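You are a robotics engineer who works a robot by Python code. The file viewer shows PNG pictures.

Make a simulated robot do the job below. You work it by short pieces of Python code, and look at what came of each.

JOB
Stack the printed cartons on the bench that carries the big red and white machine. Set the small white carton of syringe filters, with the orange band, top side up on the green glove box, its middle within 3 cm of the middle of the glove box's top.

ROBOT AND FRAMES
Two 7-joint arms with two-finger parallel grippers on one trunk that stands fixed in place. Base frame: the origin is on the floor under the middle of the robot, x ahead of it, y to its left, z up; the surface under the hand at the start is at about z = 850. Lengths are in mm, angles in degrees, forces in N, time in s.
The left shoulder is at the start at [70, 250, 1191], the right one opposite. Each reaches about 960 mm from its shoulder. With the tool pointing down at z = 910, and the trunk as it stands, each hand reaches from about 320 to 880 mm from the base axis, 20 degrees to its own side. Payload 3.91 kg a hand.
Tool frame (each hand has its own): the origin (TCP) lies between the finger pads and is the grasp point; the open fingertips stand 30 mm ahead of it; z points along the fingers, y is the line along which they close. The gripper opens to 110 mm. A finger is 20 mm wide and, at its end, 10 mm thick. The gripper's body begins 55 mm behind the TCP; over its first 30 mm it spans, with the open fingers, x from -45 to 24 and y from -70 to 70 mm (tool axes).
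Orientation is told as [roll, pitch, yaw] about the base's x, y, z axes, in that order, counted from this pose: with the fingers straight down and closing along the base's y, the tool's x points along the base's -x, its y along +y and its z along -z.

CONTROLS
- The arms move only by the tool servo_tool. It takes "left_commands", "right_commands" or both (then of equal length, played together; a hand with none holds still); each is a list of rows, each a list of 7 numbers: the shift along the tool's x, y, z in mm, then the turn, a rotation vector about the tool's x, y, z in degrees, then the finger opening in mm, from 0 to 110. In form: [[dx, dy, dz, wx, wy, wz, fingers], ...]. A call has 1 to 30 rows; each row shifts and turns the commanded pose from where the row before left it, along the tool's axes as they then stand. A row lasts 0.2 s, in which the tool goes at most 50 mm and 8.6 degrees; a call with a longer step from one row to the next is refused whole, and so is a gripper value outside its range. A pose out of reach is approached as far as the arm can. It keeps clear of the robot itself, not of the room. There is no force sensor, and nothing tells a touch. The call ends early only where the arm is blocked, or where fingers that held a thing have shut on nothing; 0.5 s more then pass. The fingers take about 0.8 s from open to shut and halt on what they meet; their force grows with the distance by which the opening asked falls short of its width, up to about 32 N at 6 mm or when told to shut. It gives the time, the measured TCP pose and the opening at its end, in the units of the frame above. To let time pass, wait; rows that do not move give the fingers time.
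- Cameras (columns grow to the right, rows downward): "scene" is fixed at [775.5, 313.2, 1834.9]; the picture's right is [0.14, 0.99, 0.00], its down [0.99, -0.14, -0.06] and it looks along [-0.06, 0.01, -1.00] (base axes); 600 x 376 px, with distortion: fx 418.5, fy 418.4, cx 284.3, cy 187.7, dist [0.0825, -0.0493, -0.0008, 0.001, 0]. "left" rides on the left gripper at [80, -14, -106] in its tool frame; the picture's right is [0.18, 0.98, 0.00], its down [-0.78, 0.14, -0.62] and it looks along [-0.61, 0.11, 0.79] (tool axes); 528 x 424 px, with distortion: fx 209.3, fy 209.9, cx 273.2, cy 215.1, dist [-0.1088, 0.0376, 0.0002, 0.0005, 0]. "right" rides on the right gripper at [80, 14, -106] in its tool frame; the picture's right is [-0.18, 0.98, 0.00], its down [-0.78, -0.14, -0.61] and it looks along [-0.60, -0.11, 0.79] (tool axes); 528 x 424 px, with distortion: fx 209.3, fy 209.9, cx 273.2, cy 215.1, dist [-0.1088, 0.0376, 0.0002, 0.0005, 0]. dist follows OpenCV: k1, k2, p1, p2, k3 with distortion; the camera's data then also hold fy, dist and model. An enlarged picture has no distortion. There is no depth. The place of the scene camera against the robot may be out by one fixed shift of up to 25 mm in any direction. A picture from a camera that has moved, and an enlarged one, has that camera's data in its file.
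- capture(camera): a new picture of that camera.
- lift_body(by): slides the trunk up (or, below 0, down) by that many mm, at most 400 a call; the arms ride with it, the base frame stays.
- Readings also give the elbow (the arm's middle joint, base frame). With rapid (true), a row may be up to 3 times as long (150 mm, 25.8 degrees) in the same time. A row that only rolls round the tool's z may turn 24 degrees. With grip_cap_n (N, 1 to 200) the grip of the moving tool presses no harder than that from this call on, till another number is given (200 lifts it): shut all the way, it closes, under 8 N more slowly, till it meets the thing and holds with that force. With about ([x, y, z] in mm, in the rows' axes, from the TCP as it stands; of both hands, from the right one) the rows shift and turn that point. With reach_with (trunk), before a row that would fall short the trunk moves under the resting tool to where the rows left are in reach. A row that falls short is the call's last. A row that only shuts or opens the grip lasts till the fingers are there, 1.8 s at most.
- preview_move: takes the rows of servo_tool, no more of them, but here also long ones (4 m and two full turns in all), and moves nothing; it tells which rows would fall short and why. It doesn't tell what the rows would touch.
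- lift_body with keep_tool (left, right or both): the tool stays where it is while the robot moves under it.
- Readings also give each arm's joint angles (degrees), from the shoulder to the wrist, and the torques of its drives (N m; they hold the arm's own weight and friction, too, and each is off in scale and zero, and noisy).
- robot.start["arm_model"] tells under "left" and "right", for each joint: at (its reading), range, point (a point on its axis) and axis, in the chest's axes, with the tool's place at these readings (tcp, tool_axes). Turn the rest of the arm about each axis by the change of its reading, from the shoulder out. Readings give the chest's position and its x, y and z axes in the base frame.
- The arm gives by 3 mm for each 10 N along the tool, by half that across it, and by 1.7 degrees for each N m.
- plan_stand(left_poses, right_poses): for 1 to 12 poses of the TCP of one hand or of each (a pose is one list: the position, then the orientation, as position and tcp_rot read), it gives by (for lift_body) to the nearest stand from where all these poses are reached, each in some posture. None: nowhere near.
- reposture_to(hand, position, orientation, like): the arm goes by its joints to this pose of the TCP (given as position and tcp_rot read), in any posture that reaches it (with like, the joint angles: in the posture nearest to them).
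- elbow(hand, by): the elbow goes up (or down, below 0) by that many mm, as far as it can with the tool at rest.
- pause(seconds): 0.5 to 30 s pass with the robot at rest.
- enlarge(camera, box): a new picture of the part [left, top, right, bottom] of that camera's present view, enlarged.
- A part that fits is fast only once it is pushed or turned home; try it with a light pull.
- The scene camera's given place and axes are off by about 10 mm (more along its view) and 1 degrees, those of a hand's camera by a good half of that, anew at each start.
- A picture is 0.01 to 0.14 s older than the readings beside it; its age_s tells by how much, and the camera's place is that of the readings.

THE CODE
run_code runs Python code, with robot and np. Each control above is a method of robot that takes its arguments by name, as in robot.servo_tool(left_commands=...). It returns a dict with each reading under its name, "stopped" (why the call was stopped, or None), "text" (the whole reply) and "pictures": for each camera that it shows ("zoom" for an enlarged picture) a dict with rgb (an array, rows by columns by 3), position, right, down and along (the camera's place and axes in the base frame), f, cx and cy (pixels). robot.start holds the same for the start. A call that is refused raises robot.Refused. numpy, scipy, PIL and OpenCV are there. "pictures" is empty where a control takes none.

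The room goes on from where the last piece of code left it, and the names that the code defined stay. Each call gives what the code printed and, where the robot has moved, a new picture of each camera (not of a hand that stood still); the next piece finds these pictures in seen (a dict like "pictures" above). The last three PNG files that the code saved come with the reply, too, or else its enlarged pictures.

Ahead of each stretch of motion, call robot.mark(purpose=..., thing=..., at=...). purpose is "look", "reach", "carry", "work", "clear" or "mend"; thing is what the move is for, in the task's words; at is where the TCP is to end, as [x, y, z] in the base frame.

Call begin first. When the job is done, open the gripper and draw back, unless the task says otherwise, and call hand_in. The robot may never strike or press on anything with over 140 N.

Request:
begin()

```text
The code runs in /workdir/runs/start0.
time: 0.0
left_position: [411.3, 358.6, 1106.9]
left_tcp_rot: [0.1, 0.1, 0.1]
left_gripper_width: 110.2
left_joint angles: [62.9, 70.6, -38.8, 128.8, 99.2, -115.2, 56.3]
left_joint torques: [13.59, 7.57, 7.07, -0.59, 0.04, 0.03, -0.07]
left_elbow: [207.3, 623.5, 1140.4]
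right_position: [597.1, 60.3, 1175.4]
right_tcp_rot: [0.0, 0.0, 0.0]
right_gripper_width: 110.1
right_joint angles: [91.5, 3.1, -64.2, 75.8, 84.7, -115.3, 71.9]
right_joint torques: [37.44, -0.72, 11.49, 2.0, 0.19, -0.02, -0.18]
right_elbow: [468.3, -255.3, 1212.2]
trunk travel left (down, up): [-626.0, 314.0]
chest position: [3.7, 2.7, 1191.3]
chest axes: [[1.0, -0.0002, -0.0037], [0.0002, 1.0, -0.0018], [0.0037, 0.0018, 1.0]]
at 0 s; pictures: scene, right, left
```

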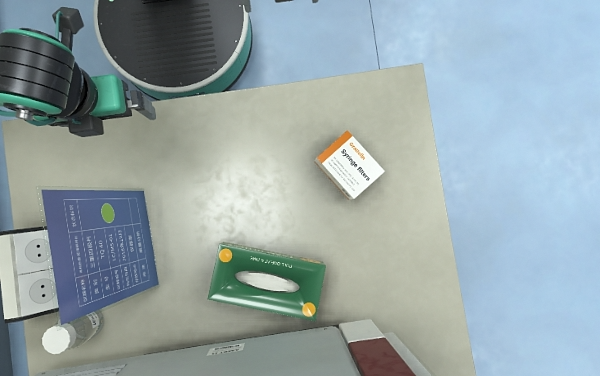

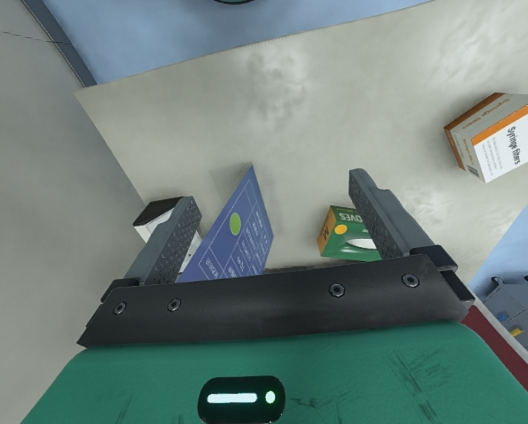

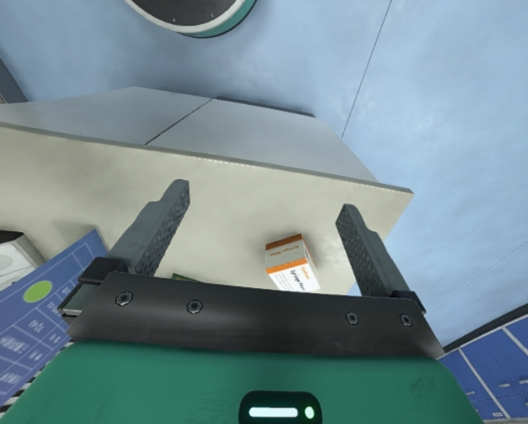

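```python
from PIL import Image
print(robot.start.keys())
for k,p in robot.start['pictures'].items():
    print(k,{a:b for a,b in p.items() if a!='rgb'})
z1=robot.enlarge(camera='scene',box=[300,115,400,215])['pictures']['zoom']
z2=robot.enlarge(camera='scene',box=[195,225,345,335])['pictures']['zoom']
z3=robot.enlarge(camera='right',box=[428,85,528,195])['pictures']['zoom']
for n,z in (('z1',z1),('z2',z2),('z3',z3)):
    Image.fromarray(z['rgb']).save(n+'.png'); print(z['rgb'].shape,{a:b for a,b in z.items() if a!='rgb'})
```

```text
dict_keys(['stopped', 'text', 'time', 'left_position', 'left_tcp_rot', 'left_gripper_width', 'left_joint angles', 'left_joint torques', 'left_elbow', 'right_position', 'right_tcp_rot', 'right_gripper_width', 'right_joint angles', 'right_joint torques', 'right_elbow', 'trunk travel left (down, up)', 'chest position', 'chest axes', 'pictures', 'arm_model'])
scene {'position': array([ 775.5,  313.2, 1834.9]), 'right': array([0.1426, 0.9898, 0.    ]), 'down': array([ 0.9878, -0.1423, -0.0637]), 'along': array([-0.063 ,  0.0091, -0.998 ]), 'f': 418.5, 'cx': 284.3, 'cy': 187.7, 'fy': 418.4, 'dist': array([ 0.0825, -0.0493, -0.0008,  0.001 ,  0.    ]), 'model': 'radial', 'age_s': 0.065}
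right {'position': array([ 516.6,   76.4, 1281.2]), 'right': array([ 0.1771,  0.9842, -0.0016]), 'down': array([ 0.7761, -0.1387,  0.6152]), 'along': array([ 0.6052, -0.1101, -0.7884]), 'f': 209.3, 'cx': 273.2, 'cy': 215.1, 'fy': 209.9, 'dist': array([-0.1088,  0.0376,  0.0002,  0.0005,  0.    ]), 'model': 'radial', 'age_s': 0.015}
left {'position': array([ 332.5,  346.4, 1212.7]), 'right': array([-1.778e-01,  9.841e-01,  5.000e-04]), 'down': array([0.7772, 0.1401, 0.6133]), 'along': array([ 0.6036,  0.1094, -0.7898]), 'f': 209.3, 'cx': 273.2, 'cy': 215.1, 'fy': 209.9, 'dist': array([-0.1088,  0.0376,  0.0002,  0.0005,  0.    ]), 'model': 'radial', 'age_s': 0.04}
(377, 600, 3) {'position': array([ 775.5,  313.2, 1834.9]), 'right': array([0.1426, 0.9898, 0.    ]), 'down': array([ 0.9878, -0.1423, -0.0637]), 'along': array([-0.063 ,  0.0091, -0.998 ]), 'f': 1579.7, 'cx': 53.4, 'cy': 273.4, 'age_s': 0.065}
(377, 600, 3) {'position': array([ 775.5,  313.2, 1834.9]), 'right': array([0.1426, 0.9898, 0.    ]), 'down': array([ 0.9878, -0.1423, -0.0637]), 'along': array([-0.063 ,  0.0091, -0.998 ]), 'f': 1447.3, 'cx': 349.0, 'cy': -128.6, 'age_s': 0.065}
(425, 528, 3) {'position': array([ 516.6,   76.4, 1281.2]), 'right': array([ 0.1771,  0.9842, -0.0016]), 'down': array([ 0.7761, -0.1387,  0.6152]), 'along': array([ 0.6052, -0.1101, -0.7884]), 'f': 744.1, 'cx': -515.2, 'cy': 500.1, 'age_s': 0.015}
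at 0 s; pictures: z1.png, z2.png, z3.png
```

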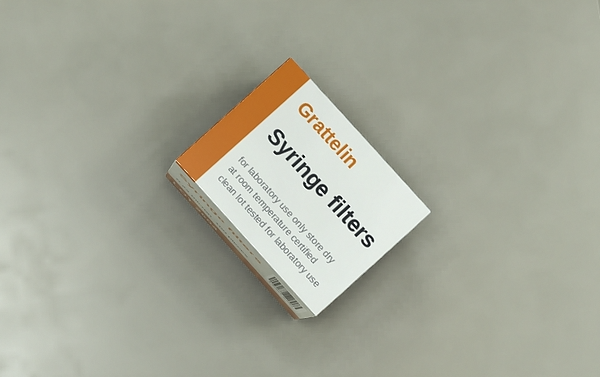

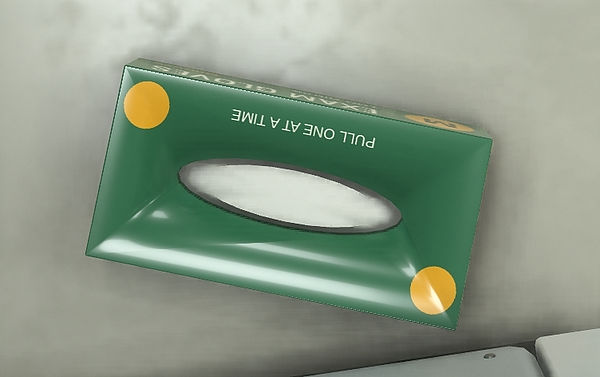

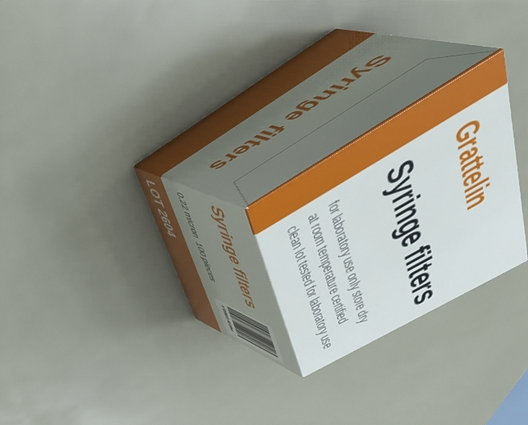

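```python
z4=robot.enlarge(camera='left',box=[245,222,345,302])['pictures']['zoom']
z5=robot.enlarge(camera='right',box=[300,190,400,270])['pictures']['zoom']
z6=robot.enlarge(camera='left',box=[140,245,240,325])['pictures']['zoom']
for n,z in (('z4',z4),('z5',z5),('z6',z6)):
    Image.fromarray(z['rgb']).save(n+'.png'); print(z['rgb'].shape,{a:b for a,b in z.items() if a!='rgb'})
```

```text
(425, 528, 3) {'position': array([ 332.5,  346.4, 1212.7]), 'right': array([-1.778e-01,  9.841e-01,  5.000e-04]), 'down': array([0.7772, 0.1401, 0.6133]), 'along': array([ 0.6036,  0.1094, -0.7898]), 'f': 1075.9, 'cx': 147.8, 'cy': -34.7, 'age_s': 0.04}
(425, 528, 3) {'position': array([ 516.6,   76.4, 1281.2]), 'right': array([ 0.1771,  0.9842, -0.0016]), 'down': array([ 0.7761, -0.1387,  0.6152]), 'along': array([ 0.6052, -0.1101, -0.7884]), 'f': 1047.5, 'cx': -134.7, 'cy': 134.5, 'age_s': 0.015}
(425, 528, 3) {'position': array([ 332.5,  346.4, 1212.7]), 'right': array([-1.778e-01,  9.841e-01,  5.000e-04]), 'down': array([0.7772, 0.1401, 0.6133]), 'along': array([ 0.6036,  0.1094, -0.7898]), 'f': 1016.2, 'cx': 689.9, 'cy': -144.0, 'age_s': 0.04}
at 0 s; pictures: z4.png, z5.png, z6.png
```

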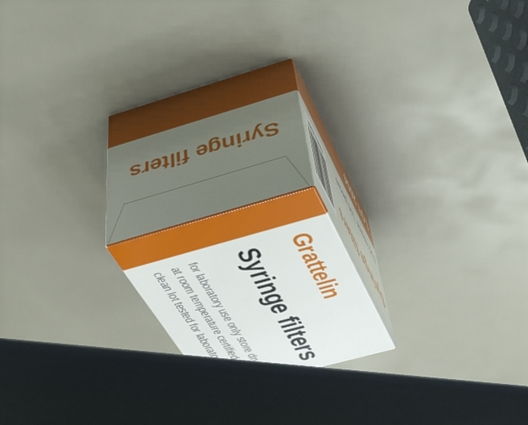

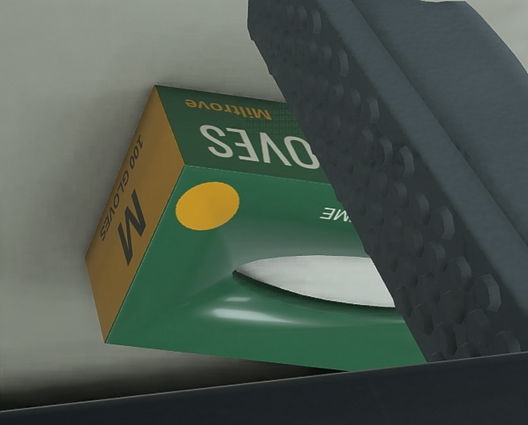

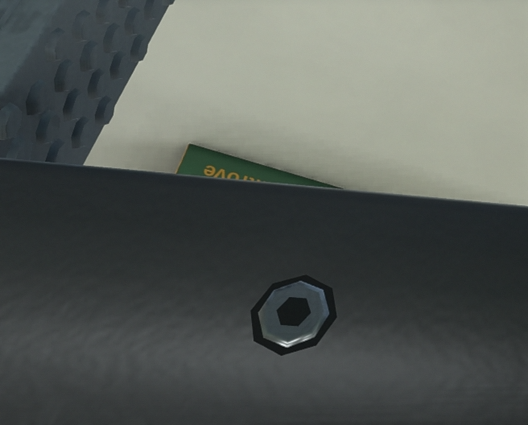

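```python
np.set_printoptions(precision=1,suppress=True)
def ray(c,u,v):
    if 'dist' in c:
        import cv2
        K=np.array([[c['f'],0,c['cx']],[0,c['fy'],c['cy']],[0,0,1]])
        x,y=cv2.undistortPoints(np.array([[[u,v]]],float),K,np.array(c['dist']))[0,0]
    else:
        x=(u-c['cx'])/c['f'];y=(v-c['cy'])/c['f']
    d=c['along']+x*c['right']+y*c['down']
    return np.array(c['position'],float),d/np.linalg.norm(d)
def tri(*obs):
    A=np.zeros((3,3));b=np.zeros(3);rs=[ray(*o) for o in obs]
    for p,d in rs:
        M=np.eye(3)-np.outer(d,d);A+=M;b+=M@p
    X=np.linalg.solve(A,b)
    return X,np.array([np.linalg.norm(np.cross(X-p,d)) for p,d in rs])
def onz(c,u,v,z):
    p,d=ray(c,u,v);return p+d*(z-p[2])/d[2]
obs={'A':[(z1,175,160),(z3,247,207),(z4,107,246)],
'B':[(z1,290,58),(z3,503,48),(z4,315,187)],
'C':[(z1,431,211),(z3,527,261),(z4,395,349)],
'D':[(z1,315,316),(z3,303,377)],
'A_':[(z1,166,175),(z3,134,166),(z4,109,116)],
'B_':[(z3,336,29),(z4,293,58)],
'D_':[(z1,299,319),(z3,197,318)],
'P':[(z2,125,65),(z5,185,165)],
'S':[(z2,86,255),(z5,105,343)],
'P_':[(z2,137,59),(z5,156,85),(z6,190,144)]}
for k,o in obs.items():
    print(k,tri(*o), tri(*o[1:]) if len(o)==3 else '')
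for z in (925,935,945):
    print(z,[onz(z1,*p,z) for p in [(175,160),(290,58),(431,211),(315,316)]])
    print(z,[onz(z2,*p,z) for p in [(125,65),(492,138),(457,331),(86,255)]])
```

```text
A (array([670.6, 392.6, 947.4]), array([7.6, 6.8, 2.8])) (array([676. , 391. , 943.7]), array([2.7, 2.7]))
B (array([623. , 464.8, 946.7]), array([8.9, 6.6, 4. ])) (array([627.2, 462.1, 944.2]), array([2.6, 2.6]))
C (array([720.3, 529.3, 946.4]), array([9.5, 5.8, 4.6])) (array([723.3, 525.2, 945.3]), array([1.7, 1.7]))
D (array([768.7, 460.6, 940.8]), array([6., 6.])) 
A_ (array([670.6, 391.6, 877.5]), array([8.5, 7.2, 3.1])) (array([676.3, 389.8, 872.9]), array([2.7, 2.7]))
B_ (array([628.1, 461.8, 872.5]), array([2.6, 2.6])) 
D_ (array([768.9, 462.3, 867.6]), array([7., 7.])) 
P (array([819.4, 163.5, 935.9]), array([4.4, 4.4])) 
S (array([930. , 125. , 935.3]), array([3.5, 3.5])) 
P_ (array([819.3, 164.4, 881. ]), array([3.2, 4.9, 3.3])) (array([825.8, 162.6, 876.1]), array([3.2, 3.2]))
925 [array([662.9, 400.7, 925. ]), array([613.3, 475.8, 925. ]), array([713.4, 542.9, 925. ]), array([763.9, 467.2, 925. ])]
925 [array([818. , 165.7, 925. ]), array([895.4, 385.9, 925. ]), array([1009.,  347.,  925.]), array([930.5, 126.3, 925. ])]
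935 [array([664.1, 399.7, 935. ]), array([615.1, 474. , 935. ]), array([714.1, 540.4, 935. ]), array([764. , 465.5, 935. ])]
935 [array([817.6, 167.4, 935. ]), array([894.1, 385.1, 935. ]), array([1006.5,  346.6,  935. ]), array([928.8, 128.3, 935. ])]
945 [array([665.4, 398.8, 945. ]), array([616.9, 472.2, 945. ]), array([714.8, 537.9, 945. ]), array([764.2, 463.8, 945. ])]
945 [array([817.1, 169. , 945. ]), array([892.8, 384.3, 945. ]), array([1003.9,  346.2,  945. ]), array([927.1, 130.4, 945. ])]
at 0 s; pictures: none, as the robot has not moved
```

```python
print(robot.start['arm_model']['left'])
for pitch in (0,-10,-15,-20,-25,-30,-35):
  for yaw in (-19,0,33):
    r=robot.plan_stand(left_poses=[[698,460,920,0,pitch,33.5],[912,257,985,0,pitch,yaw],[912,257,1030,0,pitch,yaw]])
    print(pitch,yaw,r['text'])
a=robot.enlarge(camera='scene',box=[150,230,450,376])['pictures']['zoom']
b=robot.enlarge(camera='scene',box=[228,260,308,305])['pictures']['zoom']
Image.fromarray(a['rgb']).save('a.png');Image.fromarray(b['rgb']).save('b.png')
```

```text
{'at': [62.85, 70.62, -38.76, 128.81, 99.25, -115.16, 56.28], 'range': [[-66.0, 170.0], [-23.0, 147.0], [-147.0, 147.0], [2.0, 144.0], [-164.0, 164.0], [-115.0, 115.0], [-172.0, 172.0]], 'point': [[65.6, 172.3, 0.9], [65.6, 247.9, 1.0], [101.1, 361.1, -16.8], [201.5, 621.2, -49.9], [276.4, 544.0, 3.6], [402.2, 354.3, 110.8], [402.5, 354.5, 55.8]], 'axis': [[0.0, -1.0, -0.0018], [0.453, -0.0016, 0.8915], [-0.2959, -0.9436, 0.1487], [0.3723, -0.2573, -0.8918], [-0.5001, 0.7538, -0.4262], [-0.8315, -0.5554, -0.0067], [-0.0062, -0.0027, 1.0]], 'slides': [False, False, False, False, False, False, False], 'tcp': [403.4, 354.9, -79.2], 'tool_axes': [[-1.0, -0.0004, -0.0062], [-0.0004, 1.0, 0.0027], [0.0062, 0.0027, -1.0]]}
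0 -19 by: None
0 0 by: None
0 33 by: None
-10 -19 by: None
-10 0 by: None
-10 33 by: None
-15 -19 by: None
-15 0 by: None
-15 33 by: None
-20 -19 by: None
-20 0 by: None
-20 33 by: None
-25 -19 by: None
-25 0 by: None
-25 33 by: None
-30 -19 by: None
-30 0 by: None
-30 33 by: None
-35 -19 by: None
-35 0 by: None
-35 33 by: None
at 0 s; pictures: scene, a.png, b.png
```

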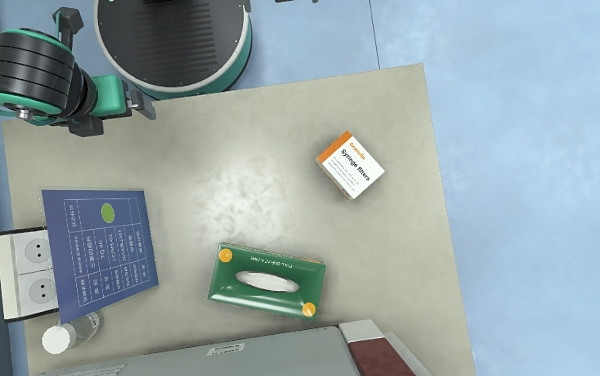

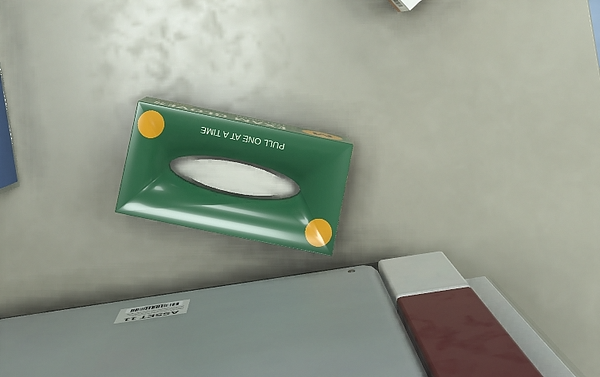

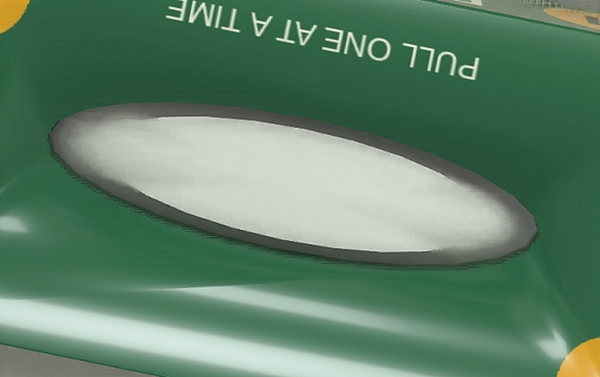

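```python
for pitch in (0,-25,-30,-35,-40,-45,-50,-60):
    out=[robot.plan_stand(left_poses=[[698,460,920,0,pitch,33.5]])['text']]
    for yaw in (-19,0,15):
        out.append(robot.plan_stand(left_poses=[[912,257,985,0,pitch,yaw]])['text'])
    print(pitch,out)
```

```text
0 ['by: 0.0', 'by: None', 'by: None', 'by: None']
-25 ['by: 0.0', 'by: None', 'by: None', 'by: None']
-30 ['by: 0.0', 'by: None', 'by: None', 'by: None']
-35 ['by: 0.0', 'by: None', 'by: None', 'by: None']
-40 ['by: 0.0', 'by: 0.0', 'by: 0.0', 'by: 0.0']
-45 ['by: 0.0', 'by: 0.0', 'by: 0.0', 'by: 0.0']
-50 ['by: 0.0', 'by: 0.0', 'by: 0.0', 'by: 0.0']
-60 ['by: 0.0', 'by: -100.0', 'by: -100.0', 'by: -100.0']
at 0 s; pictures: scene
```

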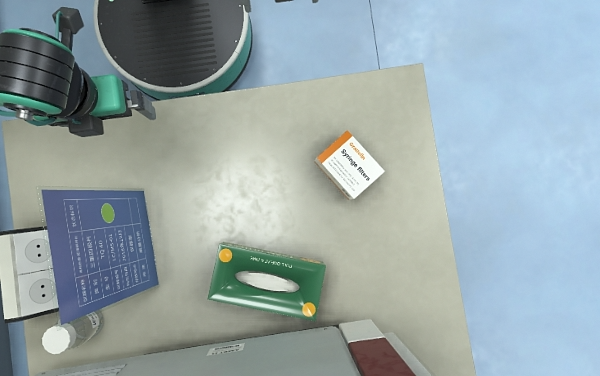

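```python
from scipy.spatial.transform import Rotation as Rot, Slerp
R0=np.diag([-1.,1,-1])
def RM(rpy): return Rot.from_euler('xyz',rpy,degrees=True).as_matrix()@R0
def rows_from(poses,grip):
    rows=[]
    for (p0,Ra),(p1,Rb) in zip(poses[:-1],poses[1:]):
        d=Ra.T@(np.array(p1,float)-np.array(p0,float)); w=Rot.from_matrix(Ra.T@Rb).as_rotvec(degrees=True)
        rows.append([*map(float,d),*map(float,w),float(grip)])
    return rows
def ease(n):
    t=np.linspace(0,1,n+1); return 0.5-0.5*np.cos(np.pi*t)
def line(p0,r0,p1,r1,n):
    sl=Slerp([0,1],Rot.from_matrix([RM(r0),RM(r1)]))
    return [(np.array(p0,float)*(1-s)+np.array(p1,float)*s,sl(s).as_matrix()) for s in ease(n)]
TILT=-41
yaw=33.8; u=np.array([np.cos(np.radians(yaw)),np.sin(np.radians(yaw)),0])
G=np.array([698.5,459,926])-8*u
Rg=RM([0,TILT,yaw]); PRE=G-110*Rg[:,2]
print(G,PRE)
st=robot.start
for py in (-19.4,0):
    up=np.array([np.cos(np.radians(py)),np.sin(np.radians(py)),0])
    Pl=np.array([914,255,988])-8*up
    poses=[(st['left_position'],RM(st['left_tcp_rot'])),(PRE,Rg),(G,Rg),(G+[0,0,100],Rg),(Pl+[0,0,40],RM([0,TILT,py])),(Pl,RM([0,TILT,py])),(Pl-120*RM([0,TILT,py])[:,2],RM([0,TILT,py]))]
    print(robot.preview_move(left_commands=rows_from(poses,110))['text'])
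```

```text
[691.9 454.5 926. ] [ 631.9  414.4 1009. ]
every row is in reach
every row is in reach
at 0 s; pictures: scene
```

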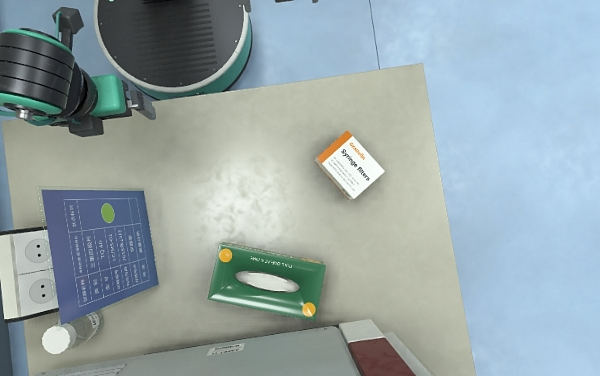

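```python
robot.mark(purpose='reach',thing='small white carton of syringe filters',at=[float(x) for x in PRE])
rows=rows_from(line(st['left_position'],st['left_tcp_rot'],PRE,[0,TILT,yaw],12),110)
r=robot.servo_tool(left_commands=rows)
print(r['text'])
```

```text
time: 3.5
left_position: [631.4, 413.7, 1010.3]
left_tcp_rot: [0.2, -40.8, 33.5]
left_gripper_width: 110.2
left_joint angles: [59.2, 60.7, -56.5, 112.1, 38.4, -91.4, 75.0]
left_joint torques: [18.82, 7.54, 9.42, 2.88, -0.53, 0.1, -0.01]
left_elbow: [256.9, 590.2, 1091.8]
right_position: [597.3, 60.6, 1175.4]
right_tcp_rot: [0.0, 0.1, 0.0]
right_gripper_width: 110.1
right_joint angles: [91.6, 2.9, -64.2, 75.7, 84.7, -115.5, 71.9]
right_joint torques: [36.73, -0.09, 12.2, 1.73, 0.15, -0.19, -0.16]
right_elbow: [468.3, -255.3, 1212.2]
left joints allow a turn about the tool's z of: [260.0, -180.0]
trunk travel left (down, up): [-626.0, 314.0]
chest position: [4.0, 1.0, 1189.3]
chest axes: [[1.0, 0.0, -0.0041], [0.0, 1.0, -0.0016], [0.0041, 0.0016, 1.0]]
at 4 s; pictures: scene, left
```

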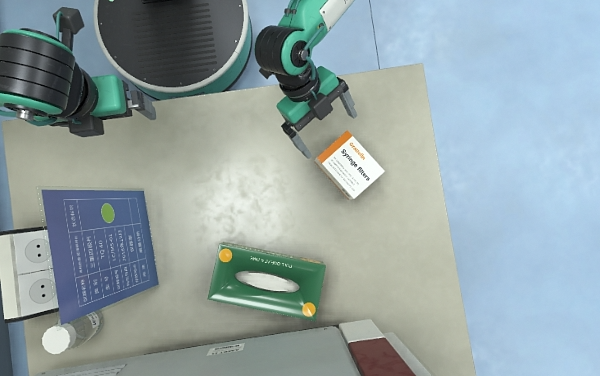

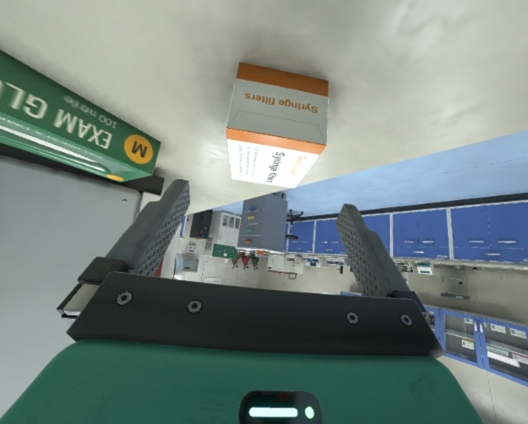

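```python
L1=seen['left']
z7=robot.enlarge(camera='left',box=[195,55,365,195])['pictures']['zoom']
z8=robot.enlarge(camera='left',box=[0,45,185,195])['pictures']['zoom']
z9=robot.enlarge(camera='scene',box=[265,70,395,170])['pictures']['zoom']
for n,z in (('z7',z7),('z8',z8),('z9',z9)):
    im=Image.fromarray(z['rgb']); im.resize((im.width*2,im.height*2),Image.LANCZOS).save(n+'.png'); print(z['rgb'].shape,{a:b for a,b in z.items() if a!='rgb'})
```

```text
(425, 528, 3) {'position': array([ 530.1,  332. , 1039.3]), 'right': array([-0.7,  0.7, -0.1]), 'down': array([0.1, 0.2, 1. ]), 'along': array([ 0.8,  0.6, -0.2]), 'f': 588.6, 'cx': 243.4, 'cy': 481.3, 'age_s': 0.028}
(425, 528, 3) {'position': array([ 530.1,  332. , 1039.3]), 'right': array([-0.7,  0.7, -0.1]), 'down': array([0.1, 0.2, 1. ]), 'along': array([ 0.8,  0.6, -0.2]), 'f': 542.5, 'cx': 761.2, 'cy': 477.5, 'age_s': 0.028}
(377, 600, 3) {'position': array([ 775.5,  313.2, 1834.9]), 'right': array([0.1, 1. , 0. ]), 'down': array([ 1. , -0.1, -0.1]), 'along': array([-0.1,  0. , -1. ]), 'f': 1587.5, 'cx': 128.0, 'cy': 443.3, 'age_s': 0.053}
at 4 s; pictures: z7.png, z8.png, z9.png
```

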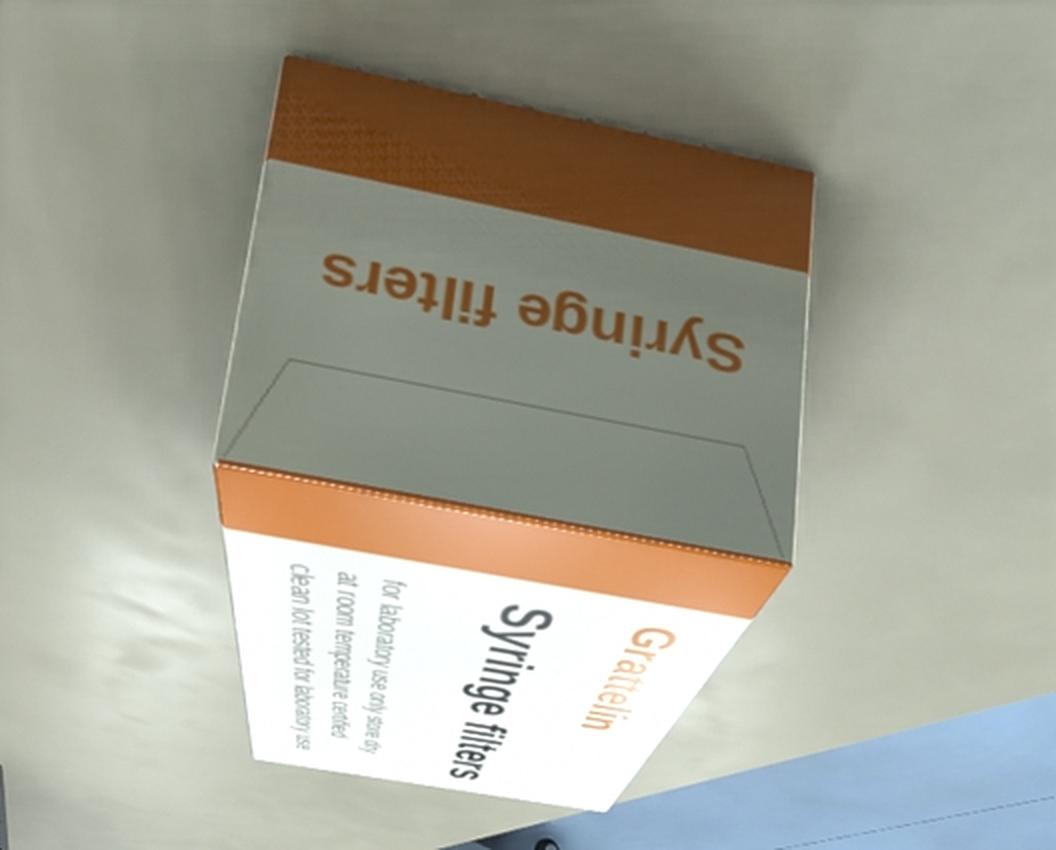

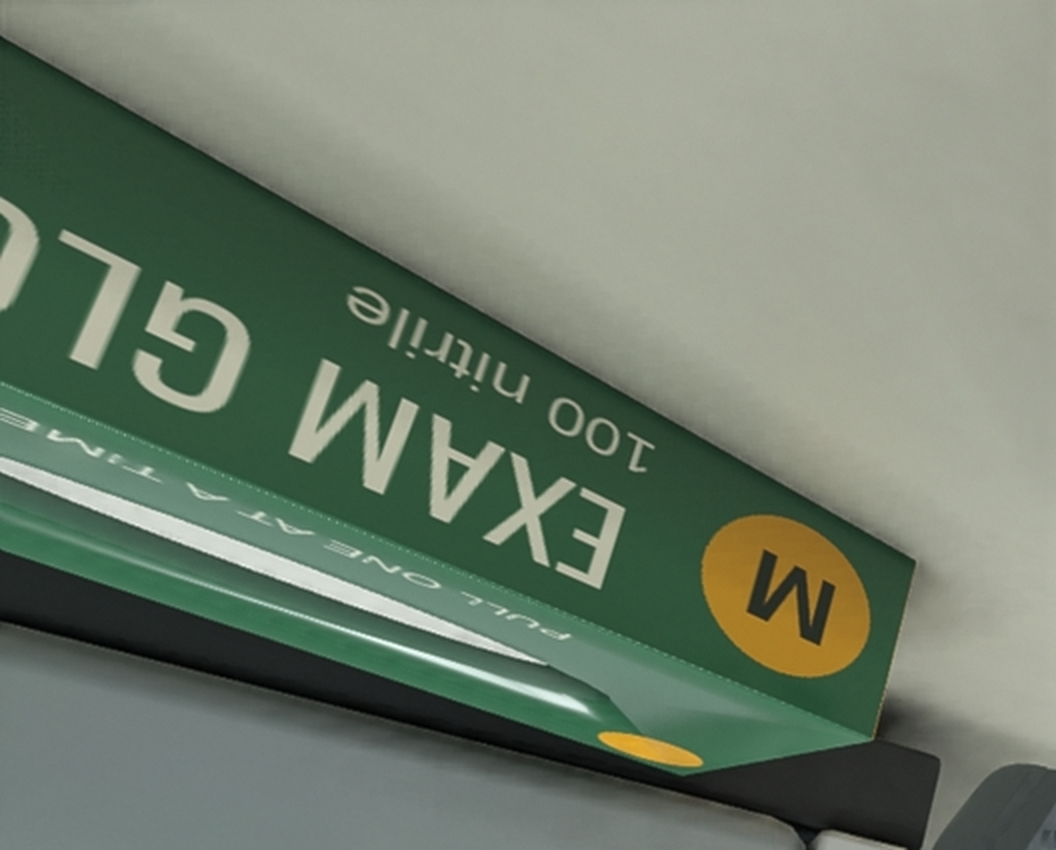

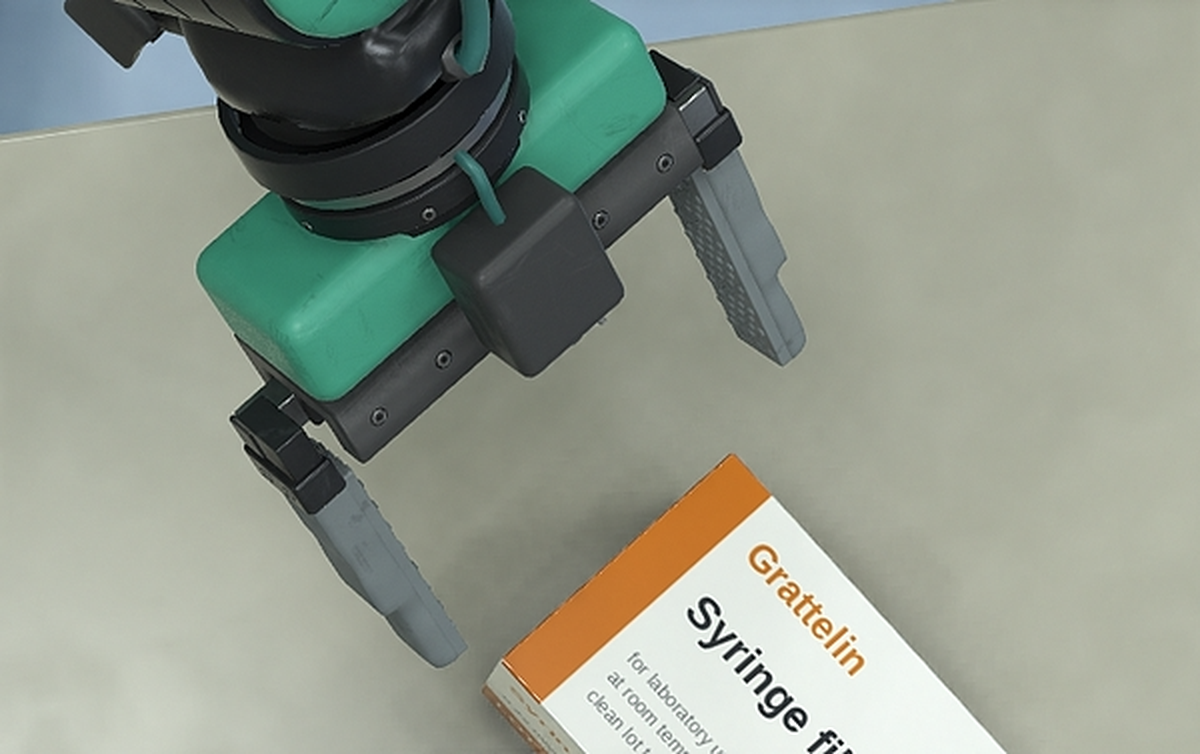

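```python
from scipy.optimize import least_squares
def h(u,v): return ((u+.5)/2-.5,(v+.5)/2-.5)
OB=[]
def add(cam,c,d):
    for k,p in d.items(): OB.append((cam,c,k,p))
add('s',z1,{'A':(175,160),'B':(290,58),'C':(431,211),'D':(315,316),'A_':(166,175),'D_':(299,319)})
add('s',z2,{'P':(125,65),'Q':(492,138),'R':(457,331),'S':(86,255),'P_':(137,59)})
add('r',z3,{'A':(247,207),'B':(503,48),'C':(527,261),'D':(303,377),'A_':(134,166),'B_':(336,29),'D_':(197,318)})
add('r',z5,{'P':(185,165),'S':(105,343),'P_':(156,85),'S_':(85,260)})
add('l',z4,{'A':(107,246),'B':(315,187),'C':(395,349),'A_':(109,116),'B_':(293,58)})
add('l',z6,{'P_':(190,144)})
add('l',z7,{'A':h(215,461),'B':h(793,565),'C':h(607,812),'D':h(254,759),'A_':h(285,55),'B_':h(815,172)})
add('l',z8,{'Q':h(874,739),'Q_':h(916,561),'R':h(688,775)})
add('s',z9,{'f-':h(467,648),'f+':h(783,366)})
add('l',L1,{'g-':(189,181),'g+':(344,204)})
pre_p=np.array(r['left_position']);pre_R=RM(r['left_tcp_rot'])
def boxpts(cx,cy,a,l,w,hh,z0,names):
    a=np.radians(a);e=np.array([np.cos(a),np.sin(a),0]);f=np.array([-np.sin(a),np.cos(a),0]);o={}
    for n,(i,j) in zip(names,[(-1,-1),(-1,1),(1,1),(1,-1)]):
        b=np.array([cx,cy,z0])+i*l/2*e+j*w/2*f;o[n+'_']=b;o[n]=b+[0,0,hh]
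    return o
def camfix(c,e):
    M=np.array([c['right'],c['down'],c['along']]).T
    M2=M@Rot.from_rotvec(e[3:],degrees=True).as_matrix()
    d=dict(c);d['position']=c['position']+M@e[:3];d['right'],d['down'],d['along']=M2.T
    return d
def errs(x): return {'s':x[13:19],'l':x[19:25],'r':x[25:31]}
def res(x):
    P={**boxpts(*x[0:6],x[12],'ABCD'),**boxpts(*x[6:12],x[12],'PQRS')}
    for s,n in((-1,'-'),(1,'+')):
        P['f'+n]=pre_p+pre_R@[-x[31],55*s,30];P['g'+n]=pre_p+pre_R@[x[31],55*s,30]
    E=errs(x);o=[]
    for cam,c,k,p in OB:
        q,d=ray(camfix(c,E[cam]),*p)
        o+=list(np.cross(P[k]-q,d)/(1.5 if k[0] in 'fg' else 0.7))
    o+=list(E['s']/[10,10,15,1,1,1])+list(E['l']/[4,4,5,.5,.5,.5])+list(E['r']/[4,4,5,.5,.5,.5])+[(x[31]-7)/3]
    return np.array(o)
x0=np.r_[698,459,33.5,117,88,71,910,257,-19.4,118,230,60,872,np.zeros(18),7]
S=least_squares(res,x0);X=S.x
sd=np.sqrt(np.diag(np.linalg.inv(S.jac.T@S.jac)))
print('carton',X[:6],sd[:6]);print('glove',X[6:12],sd[6:12]);print('bench',X[12],sd[12]);print(errs(X),X[31],S.cost,np.abs(S.fun).max())
```

```text
carton [703.9 464.3  33.5 118.6  87.9  72.7] [1.2 1.4 0.2 0.9 0.7 0.7]
glove [925.8 252.  -19.4 118.7 232.4  60.8] [2.6 1.4 0.2 1.  1.5 0.8]
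bench 856.5665559881362 2.854052813027386
{'s': array([ 1.8,  9.3, 14.4, -0.4, -0.2,  0.1]), 'l': array([ 0.2, -8.4,  3.3,  0.4,  0.4,  0.4]), 'r': array([ 1.2, -2. ,  6.7,  0.4, -0.1,  0.2])} 6.117795491388492 18.03240910517528 2.0981423841454028
at 4 s; pictures: none, as the robot has not moved
```

```python
OBall=list(OB)
for drop in ('fg','g','f'):
    OB[:]=[o for o in OBall if o[2][0] not in drop]
    s=least_squares(res,x0);print(drop,s.x[:13],errs(s.x),round(s.cost,1),np.sqrt(np.diag(np.linalg.inv(s.jac.T@s.jac)))[[0,1,6,7,12]])
OB[:]=OBall
za=robot.enlarge(camera='left',box=[135,160,225,232])['pictures']['zoom']
zb=robot.enlarge(camera='left',box=[310,185,400,257])['pictures']['zoom']
Image.fromarray(np.hstack([za['rgb'],zb['rgb']])).save('f.png')
```

```text
fg [703.1 459.7  33.5 117.2  86.9  71.9 922.4 249.6 -19.4 117.4 229.8  60.
 864.9] {'s': array([-0.5,  8.1, 17. , -0.4, -0.3,  0.1]), 'l': array([-3.6, -2.1,  1. ,  0.5,  0.4,  0.4]), 'r': array([ 1. ,  0.3,  4.7,  0.3, -0.1,  0.2])} 12.9 [1.6 2.8 3.4 2.9 4.6]
g [703.4 461.6  33.5 117.5  87.1  72.  923.2 251.3 -19.4 117.6 230.1  60.2
 863.4] {'s': array([ 1.8,  8.4, 17. , -0.4, -0.3,  0.1]), 'l': array([-2.4, -3. ,  2. ,  0.5,  0.5,  0.4]), 'r': array([ 2.1, -0. ,  5.5,  0.3, -0.1,  0.2])} 14.0 [1.2 1.8 2.8 1.9 4.2]
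f [703.7 464.6  33.5 118.6  87.9  72.7 925.7 252.2 -19.4 118.8 232.5  60.8
 856.5] {'s': array([ 2. ,  8.9, 14.2, -0.4, -0.2,  0.1]), 'l': array([ 0.5, -8.3,  3.3,  0.4,  0.4,  0.4]), 'r': array([ 1.4, -2.2,  6.6,  0.4, -0.1,  0.2])} 17.4 [1.4 1.5 2.9 1.9 3. ]
at 4 s; pictures: f.png
```

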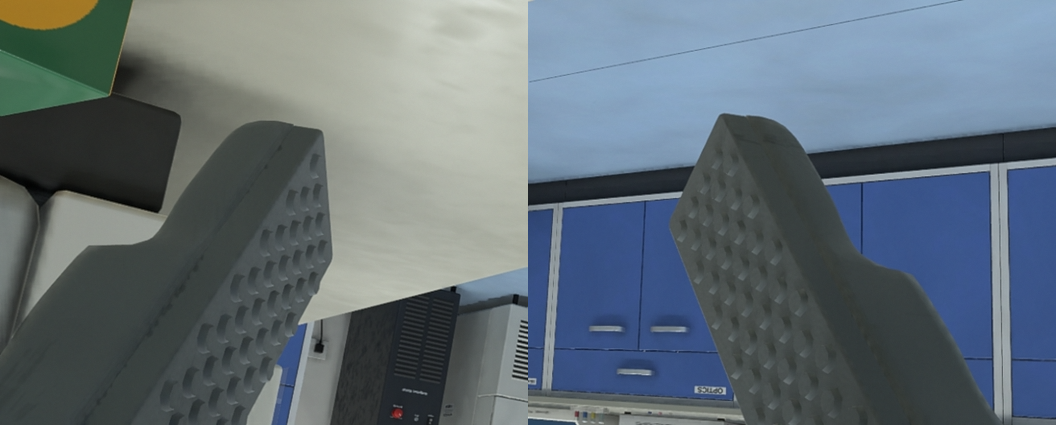

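```python
for c,p,s in ((za,(322,130),-1),(za,(332,257),-1),(zb,(193,114),1),(zb,(142,227),1)):
    q,d=ray(c,*p);q=pre_R.T@(q-pre_p);d=pre_R.T@d
    print(q, q+d*(55.5*s-q[1])/d[1], q+d*(30-q[2])/d[2])
OB[:]=[o for o in OBall if o[2][0]!='g']
add('l',za,{'g-':(322,130),'f-':(332,257)});add('l',zb,{'g+':(193,114),'f+':(142,227)})
def res2(x):
    P={**boxpts(*x[0:6],x[12],'ABCD'),**boxpts(*x[6:12],x[12],'PQRS')}
    for s,n in((-1,'-'),(1,'+')):
        P['f'+n]=pre_p+pre_R@[-x[31],55.5*s,x[32]];P['g'+n]=pre_p+pre_R@[x[31],55.5*s,x[32]]
    E=errs(x);o=[]
    for cam,c,k,p in OB:
        q,d=ray(camfix(c,E[cam]),*p)
        o+=list(np.cross(P[k]-q,d)/0.7)
    o+=list(E['s']/[10,10,15,1,1,1])+list(E['l']/[4,4,5,.5,.5,.5])+list(E['r']/[4,4,5,.5,.5,.5])+[(x[31]-7)/3,(x[32]-30)/3]
    return np.array(o)
S=least_squares(res2,np.r_[x0,30]);X=S.x
sd=np.sqrt(np.diag(np.linalg.inv(S.jac.T@S.jac)))
print('carton',X[:6],sd[:6]);print('glove',X[6:12],sd[6:12]);print('bench',X[12],sd[12]);print(errs(X),X[31:],S.cost,np.abs(S.fun).max())
```

```text
[  79.1  -11.8 -106.7] [  4.9 -55.5  13.6] [ -5.2 -61.4  30. ]
[  79.1  -11.8 -106.7] [-13.5 -55.5  13.4] [-26.3 -61.5  30. ]
[  79.1  -11.8 -106.7] [ 1.4 55.5 20.3] [-4.5 60.6 30. ]
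[  79.1  -11.8 -106.7] [-18.   55.5  19.6] [-26.  61.  30.]
carton [703.3 464.8  33.5 118.8  88.1  72.9] [1.  0.9 0.2 0.7 0.5 0.6]
glove [925.5 251.7 -19.4 119.  232.8  60.9] [2.1 1.1 0.2 0.8 1.1 0.7]
bench 855.0457013968891 1.4960300171528722
{'s': array([ 1.9,  8.5, 13.8, -0.4, -0.2,  0.2]), 'l': array([ 1.3, -8.9,  2.8,  0.5,  0.4,  0.4]), 'r': array([ 0.8, -2.9,  6.4,  0.4, -0.2,  0.2])} [ 9.5 25.8] 17.513447040967996 2.226611419656953
at 4 s; pictures: none, as the robot has not moved
```

```python
yaw=33.5; u=np.array([np.cos(np.radians(yaw)),np.sin(np.radians(yaw)),0])
G=np.array([703.3,464.3,908.5])-9*u
robot.mark(purpose='reach',thing='small white carton of syringe filters',at=[float(x) for x in G])
rows=rows_from(line(r['left_position'],r['left_tcp_rot'],G,[0,TILT,yaw],8),110)
r=robot.servo_tool(left_commands=rows)
print(G);print(r['text'])
z=robot.enlarge(camera='scene',box=[285,100,405,210])['pictures']['zoom']
```

```text
[695.8 459.3 908.5]
time: 5.6
left_position: [695.3, 458.3, 908.9]
left_tcp_rot: [-0.4, -41.0, 33.8]
left_gripper_width: 110.2
left_joint angles: [52.9, 56.2, -58.5, 94.7, 31.8, -75.1, 71.3]
left_joint torques: [19.93, 10.35, 9.67, 3.96, -0.64, 0.31, 0.0]
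left_elbow: [263.5, 572.9, 1054.3]
right_position: [597.3, 60.6, 1175.5]
right_tcp_rot: [0.0, 0.1, 0.0]
right_gripper_width: 110.1
right_joint angles: [91.6, 3.0, -64.2, 75.7, 84.7, -115.5, 71.9]
right_joint torques: [38.44, -0.22, 10.68, 1.08, 0.29, -0.34, -0.09]
right_elbow: [468.3, -255.3, 1212.2]
left joints allow a turn about the tool's z of: [270.0, -180.0]
trunk travel left (down, up): [-626.0, 314.0]
chest position: [4.1, 1.0, 1189.3]
chest axes: [[1.0, 0.0, -0.0042], [0.0, 1.0, -0.0017], [0.0042, 0.0017, 1.0]]
at 6 s; pictures: scene, left, 076_zoom.png
```

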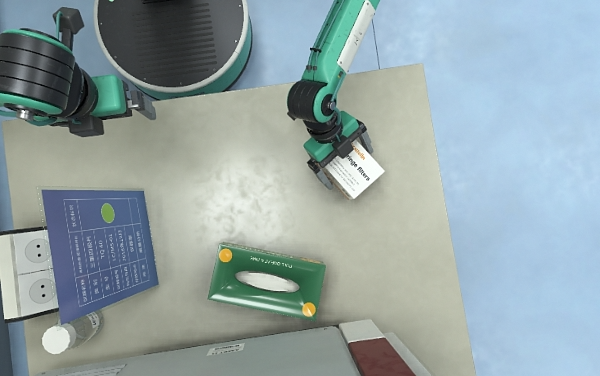

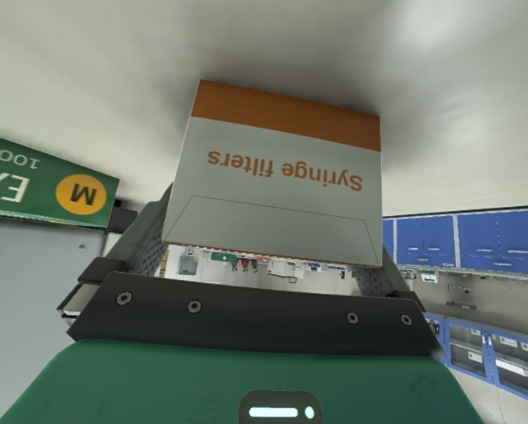

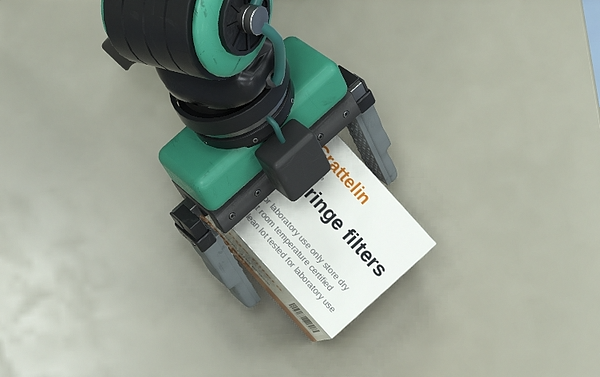

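```python
L2=seen['left']
add('l',L2,{'A':(162,241),'B':(383,268),'A_':(200,79.5),'B_':(380,116),'Q':(106,228),'Q_':(119.5,178)})
S=least_squares(res2,X);X=S.x
print('carton',X[:6],'glove',X[6:12],'bench',X[12],errs(X),S.cost,np.abs(S.fun).max())
r=robot.servo_tool(left_commands=[[0,0,0,0,0,0,0]],grip_cap_n=22)
print(r['text'])
```

```text
carton [702.8 464.3  33.3 118.7  88.5  73.6] glove [924.4 249.7 -19.6 118.9 232.4  62. ] bench 853.9239953432636 {'s': array([ 1.3,  7.3, 13.1, -0.4, -0.3,  0.4]), 'l': array([ 1.8, -7.1,  1.3,  0.9,  0.3,  0.4]), 'r': array([-0.1, -2.6,  5.4,  0.6, -0.3,  0.2])} 30.493588768537837 2.7192781975785305
time: 7.2
left_position: [695.6, 458.7, 908.8]
left_tcp_rot: [-0.3, -40.9, 33.8]
left_gripper_width: 89.7
left_joint angles: [53.0, 56.1, -58.4, 94.6, 32.0, -75.3, 71.1]
left_joint torques: [19.55, 10.13, 9.06, 3.94, -0.6, 0.21, 0.03]
left_elbow: [267.0, 575.9, 1057.0]
right_position: [597.5, 60.6, 1175.4]
right_tcp_rot: [0.0, 0.1, 0.0]
right_gripper_width: 110.1
right_joint angles: [91.6, 3.0, -64.2, 75.7, 84.7, -115.5, 71.9]
right_joint torques: [37.5, -1.12, 10.51, 0.73, 0.26, -0.27, -0.03]
right_elbow: [468.3, -255.3, 1212.2]
left joints allow a turn about the tool's z of: [270.0, -180.0]
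trunk travel left (down, up): [-626.0, 314.0]
chest position: [4.2, 1.0, 1189.4]
chest axes: [[1.0, -0.0001, -0.0043], [0.0001, 1.0, -0.0016], [0.0043, 0.0016, 1.0]]
at 7 s; pictures: scene, left
```

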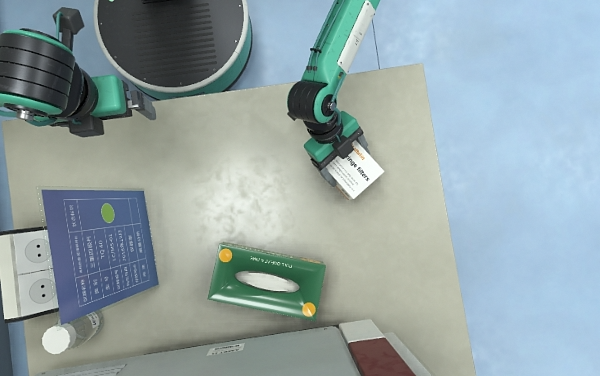

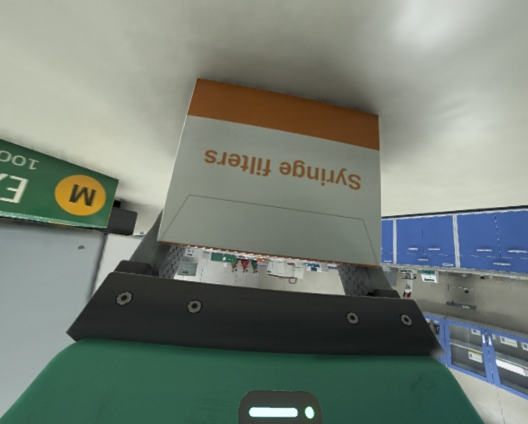

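```python
Gm=np.array(r['left_position']);Grot=list(r['left_tcp_rot']);L3=seen['left']
py=-19.5;up=np.array([np.cos(np.radians(py)),np.sin(np.radians(py)),0])
Pl=np.array([926,249.5,Gm[2]+63])-9.5*up
HOV=Pl+[0,0,25]
B=[Gm,Gm+[0,0,130],HOV+[-70,65,30],HOV]
tt=np.linspace(0,1,400)[:,None]
C=(1-tt)**3*B[0]+3*(1-tt)**2*tt*B[1]+3*(1-tt)*tt**2*B[2]+tt**3*B[3]
al=np.r_[0,np.cumsum(np.linalg.norm(np.diff(C,axis=0),axis=1))]
poses=[]
for s in ease(18):
    p=np.array([np.interp(s*al[-1],al,C[:,i]) for i in range(3)])
    k=np.linalg.norm((p-Gm)[:2])/np.linalg.norm((HOV-Gm)[:2])
    poses.append((p,RM([Grot[0],Grot[1],Grot[2]+(py-Grot[2])*k])))
print(np.array([p for p,_ in poses]))
rows=rows_from(poses,0)
pv=robot.preview_move(left_commands=rows+rows_from([poses[-1],(Pl+[5,0,-3],poses[-1][1])],0))['text'];print(pv)
if 'every row is in reach' in pv:
    robot.mark(purpose='carry',thing='small white carton of syringe filters',at=[float(x) for x in HOV])
    r=robot.servo_tool(left_commands=rows);print(r['text'])
```

```text
[[ 695.6  458.7  908.8]
 [ 695.6  458.7  911.5]
 [ 696.   458.4  919.7]
 [ 697.5  456.9  932.8]
 [ 701.8  452.9  949.8]
 [ 710.5  444.8  968.5]
 [ 724.4  431.9  985.7]
 [ 742.7  414.8  999.3]
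 [ 763.9  395.1 1008.5]
 [ 786.4  374.1 1014. ]
 [ 809.3  352.9 1016.2]
 [ 831.5  332.2 1016.1]
 [ 852.3  312.8 1014.1]
 [ 871.   295.4 1010.9]
 [ 887.1  280.5 1007.1]
 [ 900.   268.5 1003.2]
 [ 909.4  259.8  999.9]
 [ 915.1  254.5  997.6]
 [ 917.   252.7  996.8]]
every row is in reach
time: 9.5
left_position: [758.2, 400.2, 1006.4]
left_tcp_rot: [-0.5, -41.0, 18.6]
left_gripper_width: 50.3
left_joint angles: [64.0, 49.3, -56.9, 89.3, 40.7, -75.8, 52.5]
left_joint torques: [23.83, 6.01, 9.43, 3.46, -0.41, 0.33, -0.06]
left_elbow: [321.3, 544.4, 1080.0]
right_position: [598.4, 62.7, 1173.5]
right_tcp_rot: [0.0, 0.1, 0.0]
right_gripper_width: 110.1
right_joint angles: [91.5, 3.0, -64.2, 75.9, 84.7, -115.4, 72.0]
right_joint torques: [36.84, 0.18, 10.2, 1.45, 0.07, -0.18, -0.09]
right_elbow: [467.1, -253.5, 1210.5]
left joints allow a turn about the tool's z of: [240.0, -190.0]
trunk travel left (down, up): [-627.0, 313.0]
chest position: [5.4, 2.7, 1191.3]
chest axes: [[1.0, 0.0, -0.0043], [0.0, 1.0, -0.0017], [0.0043, 0.0017, 1.0]]
stopped in row 8 (left hand): the held thing left the tool; the commanded pose is now the measured one
at 10 s; pictures: scene, left
```

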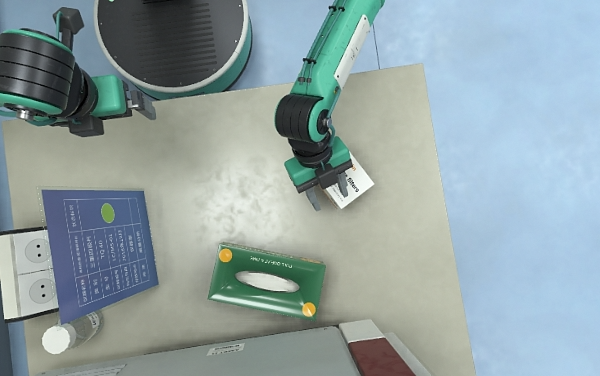

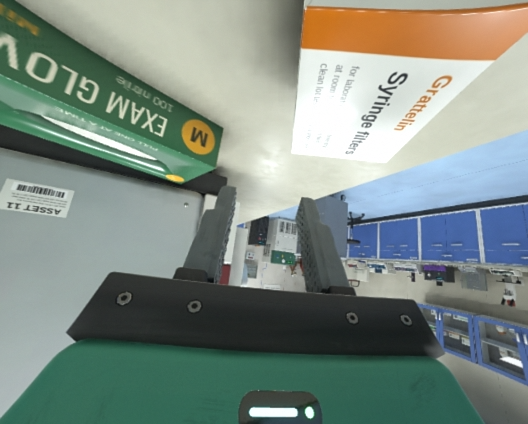

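```python
L4=seen['left']
y1=robot.enlarge(camera='scene',box=[280,130,390,225])['pictures']['zoom']
y2=robot.enlarge(camera='left',box=[270,0,528,190])['pictures']['zoom']
y3=robot.enlarge(camera='left',box=[165,170,365,310])['pictures']['zoom']
for n,z in (('y1',y1),('y2',y2),('y3',y3)):
    im=Image.fromarray(z['rgb']); im.resize((im.width*2,im.height*2),Image.LANCZOS).save(n+'.png')
```

```text
at 11 s; pictures: y1.png, y2.png, y3.png
```

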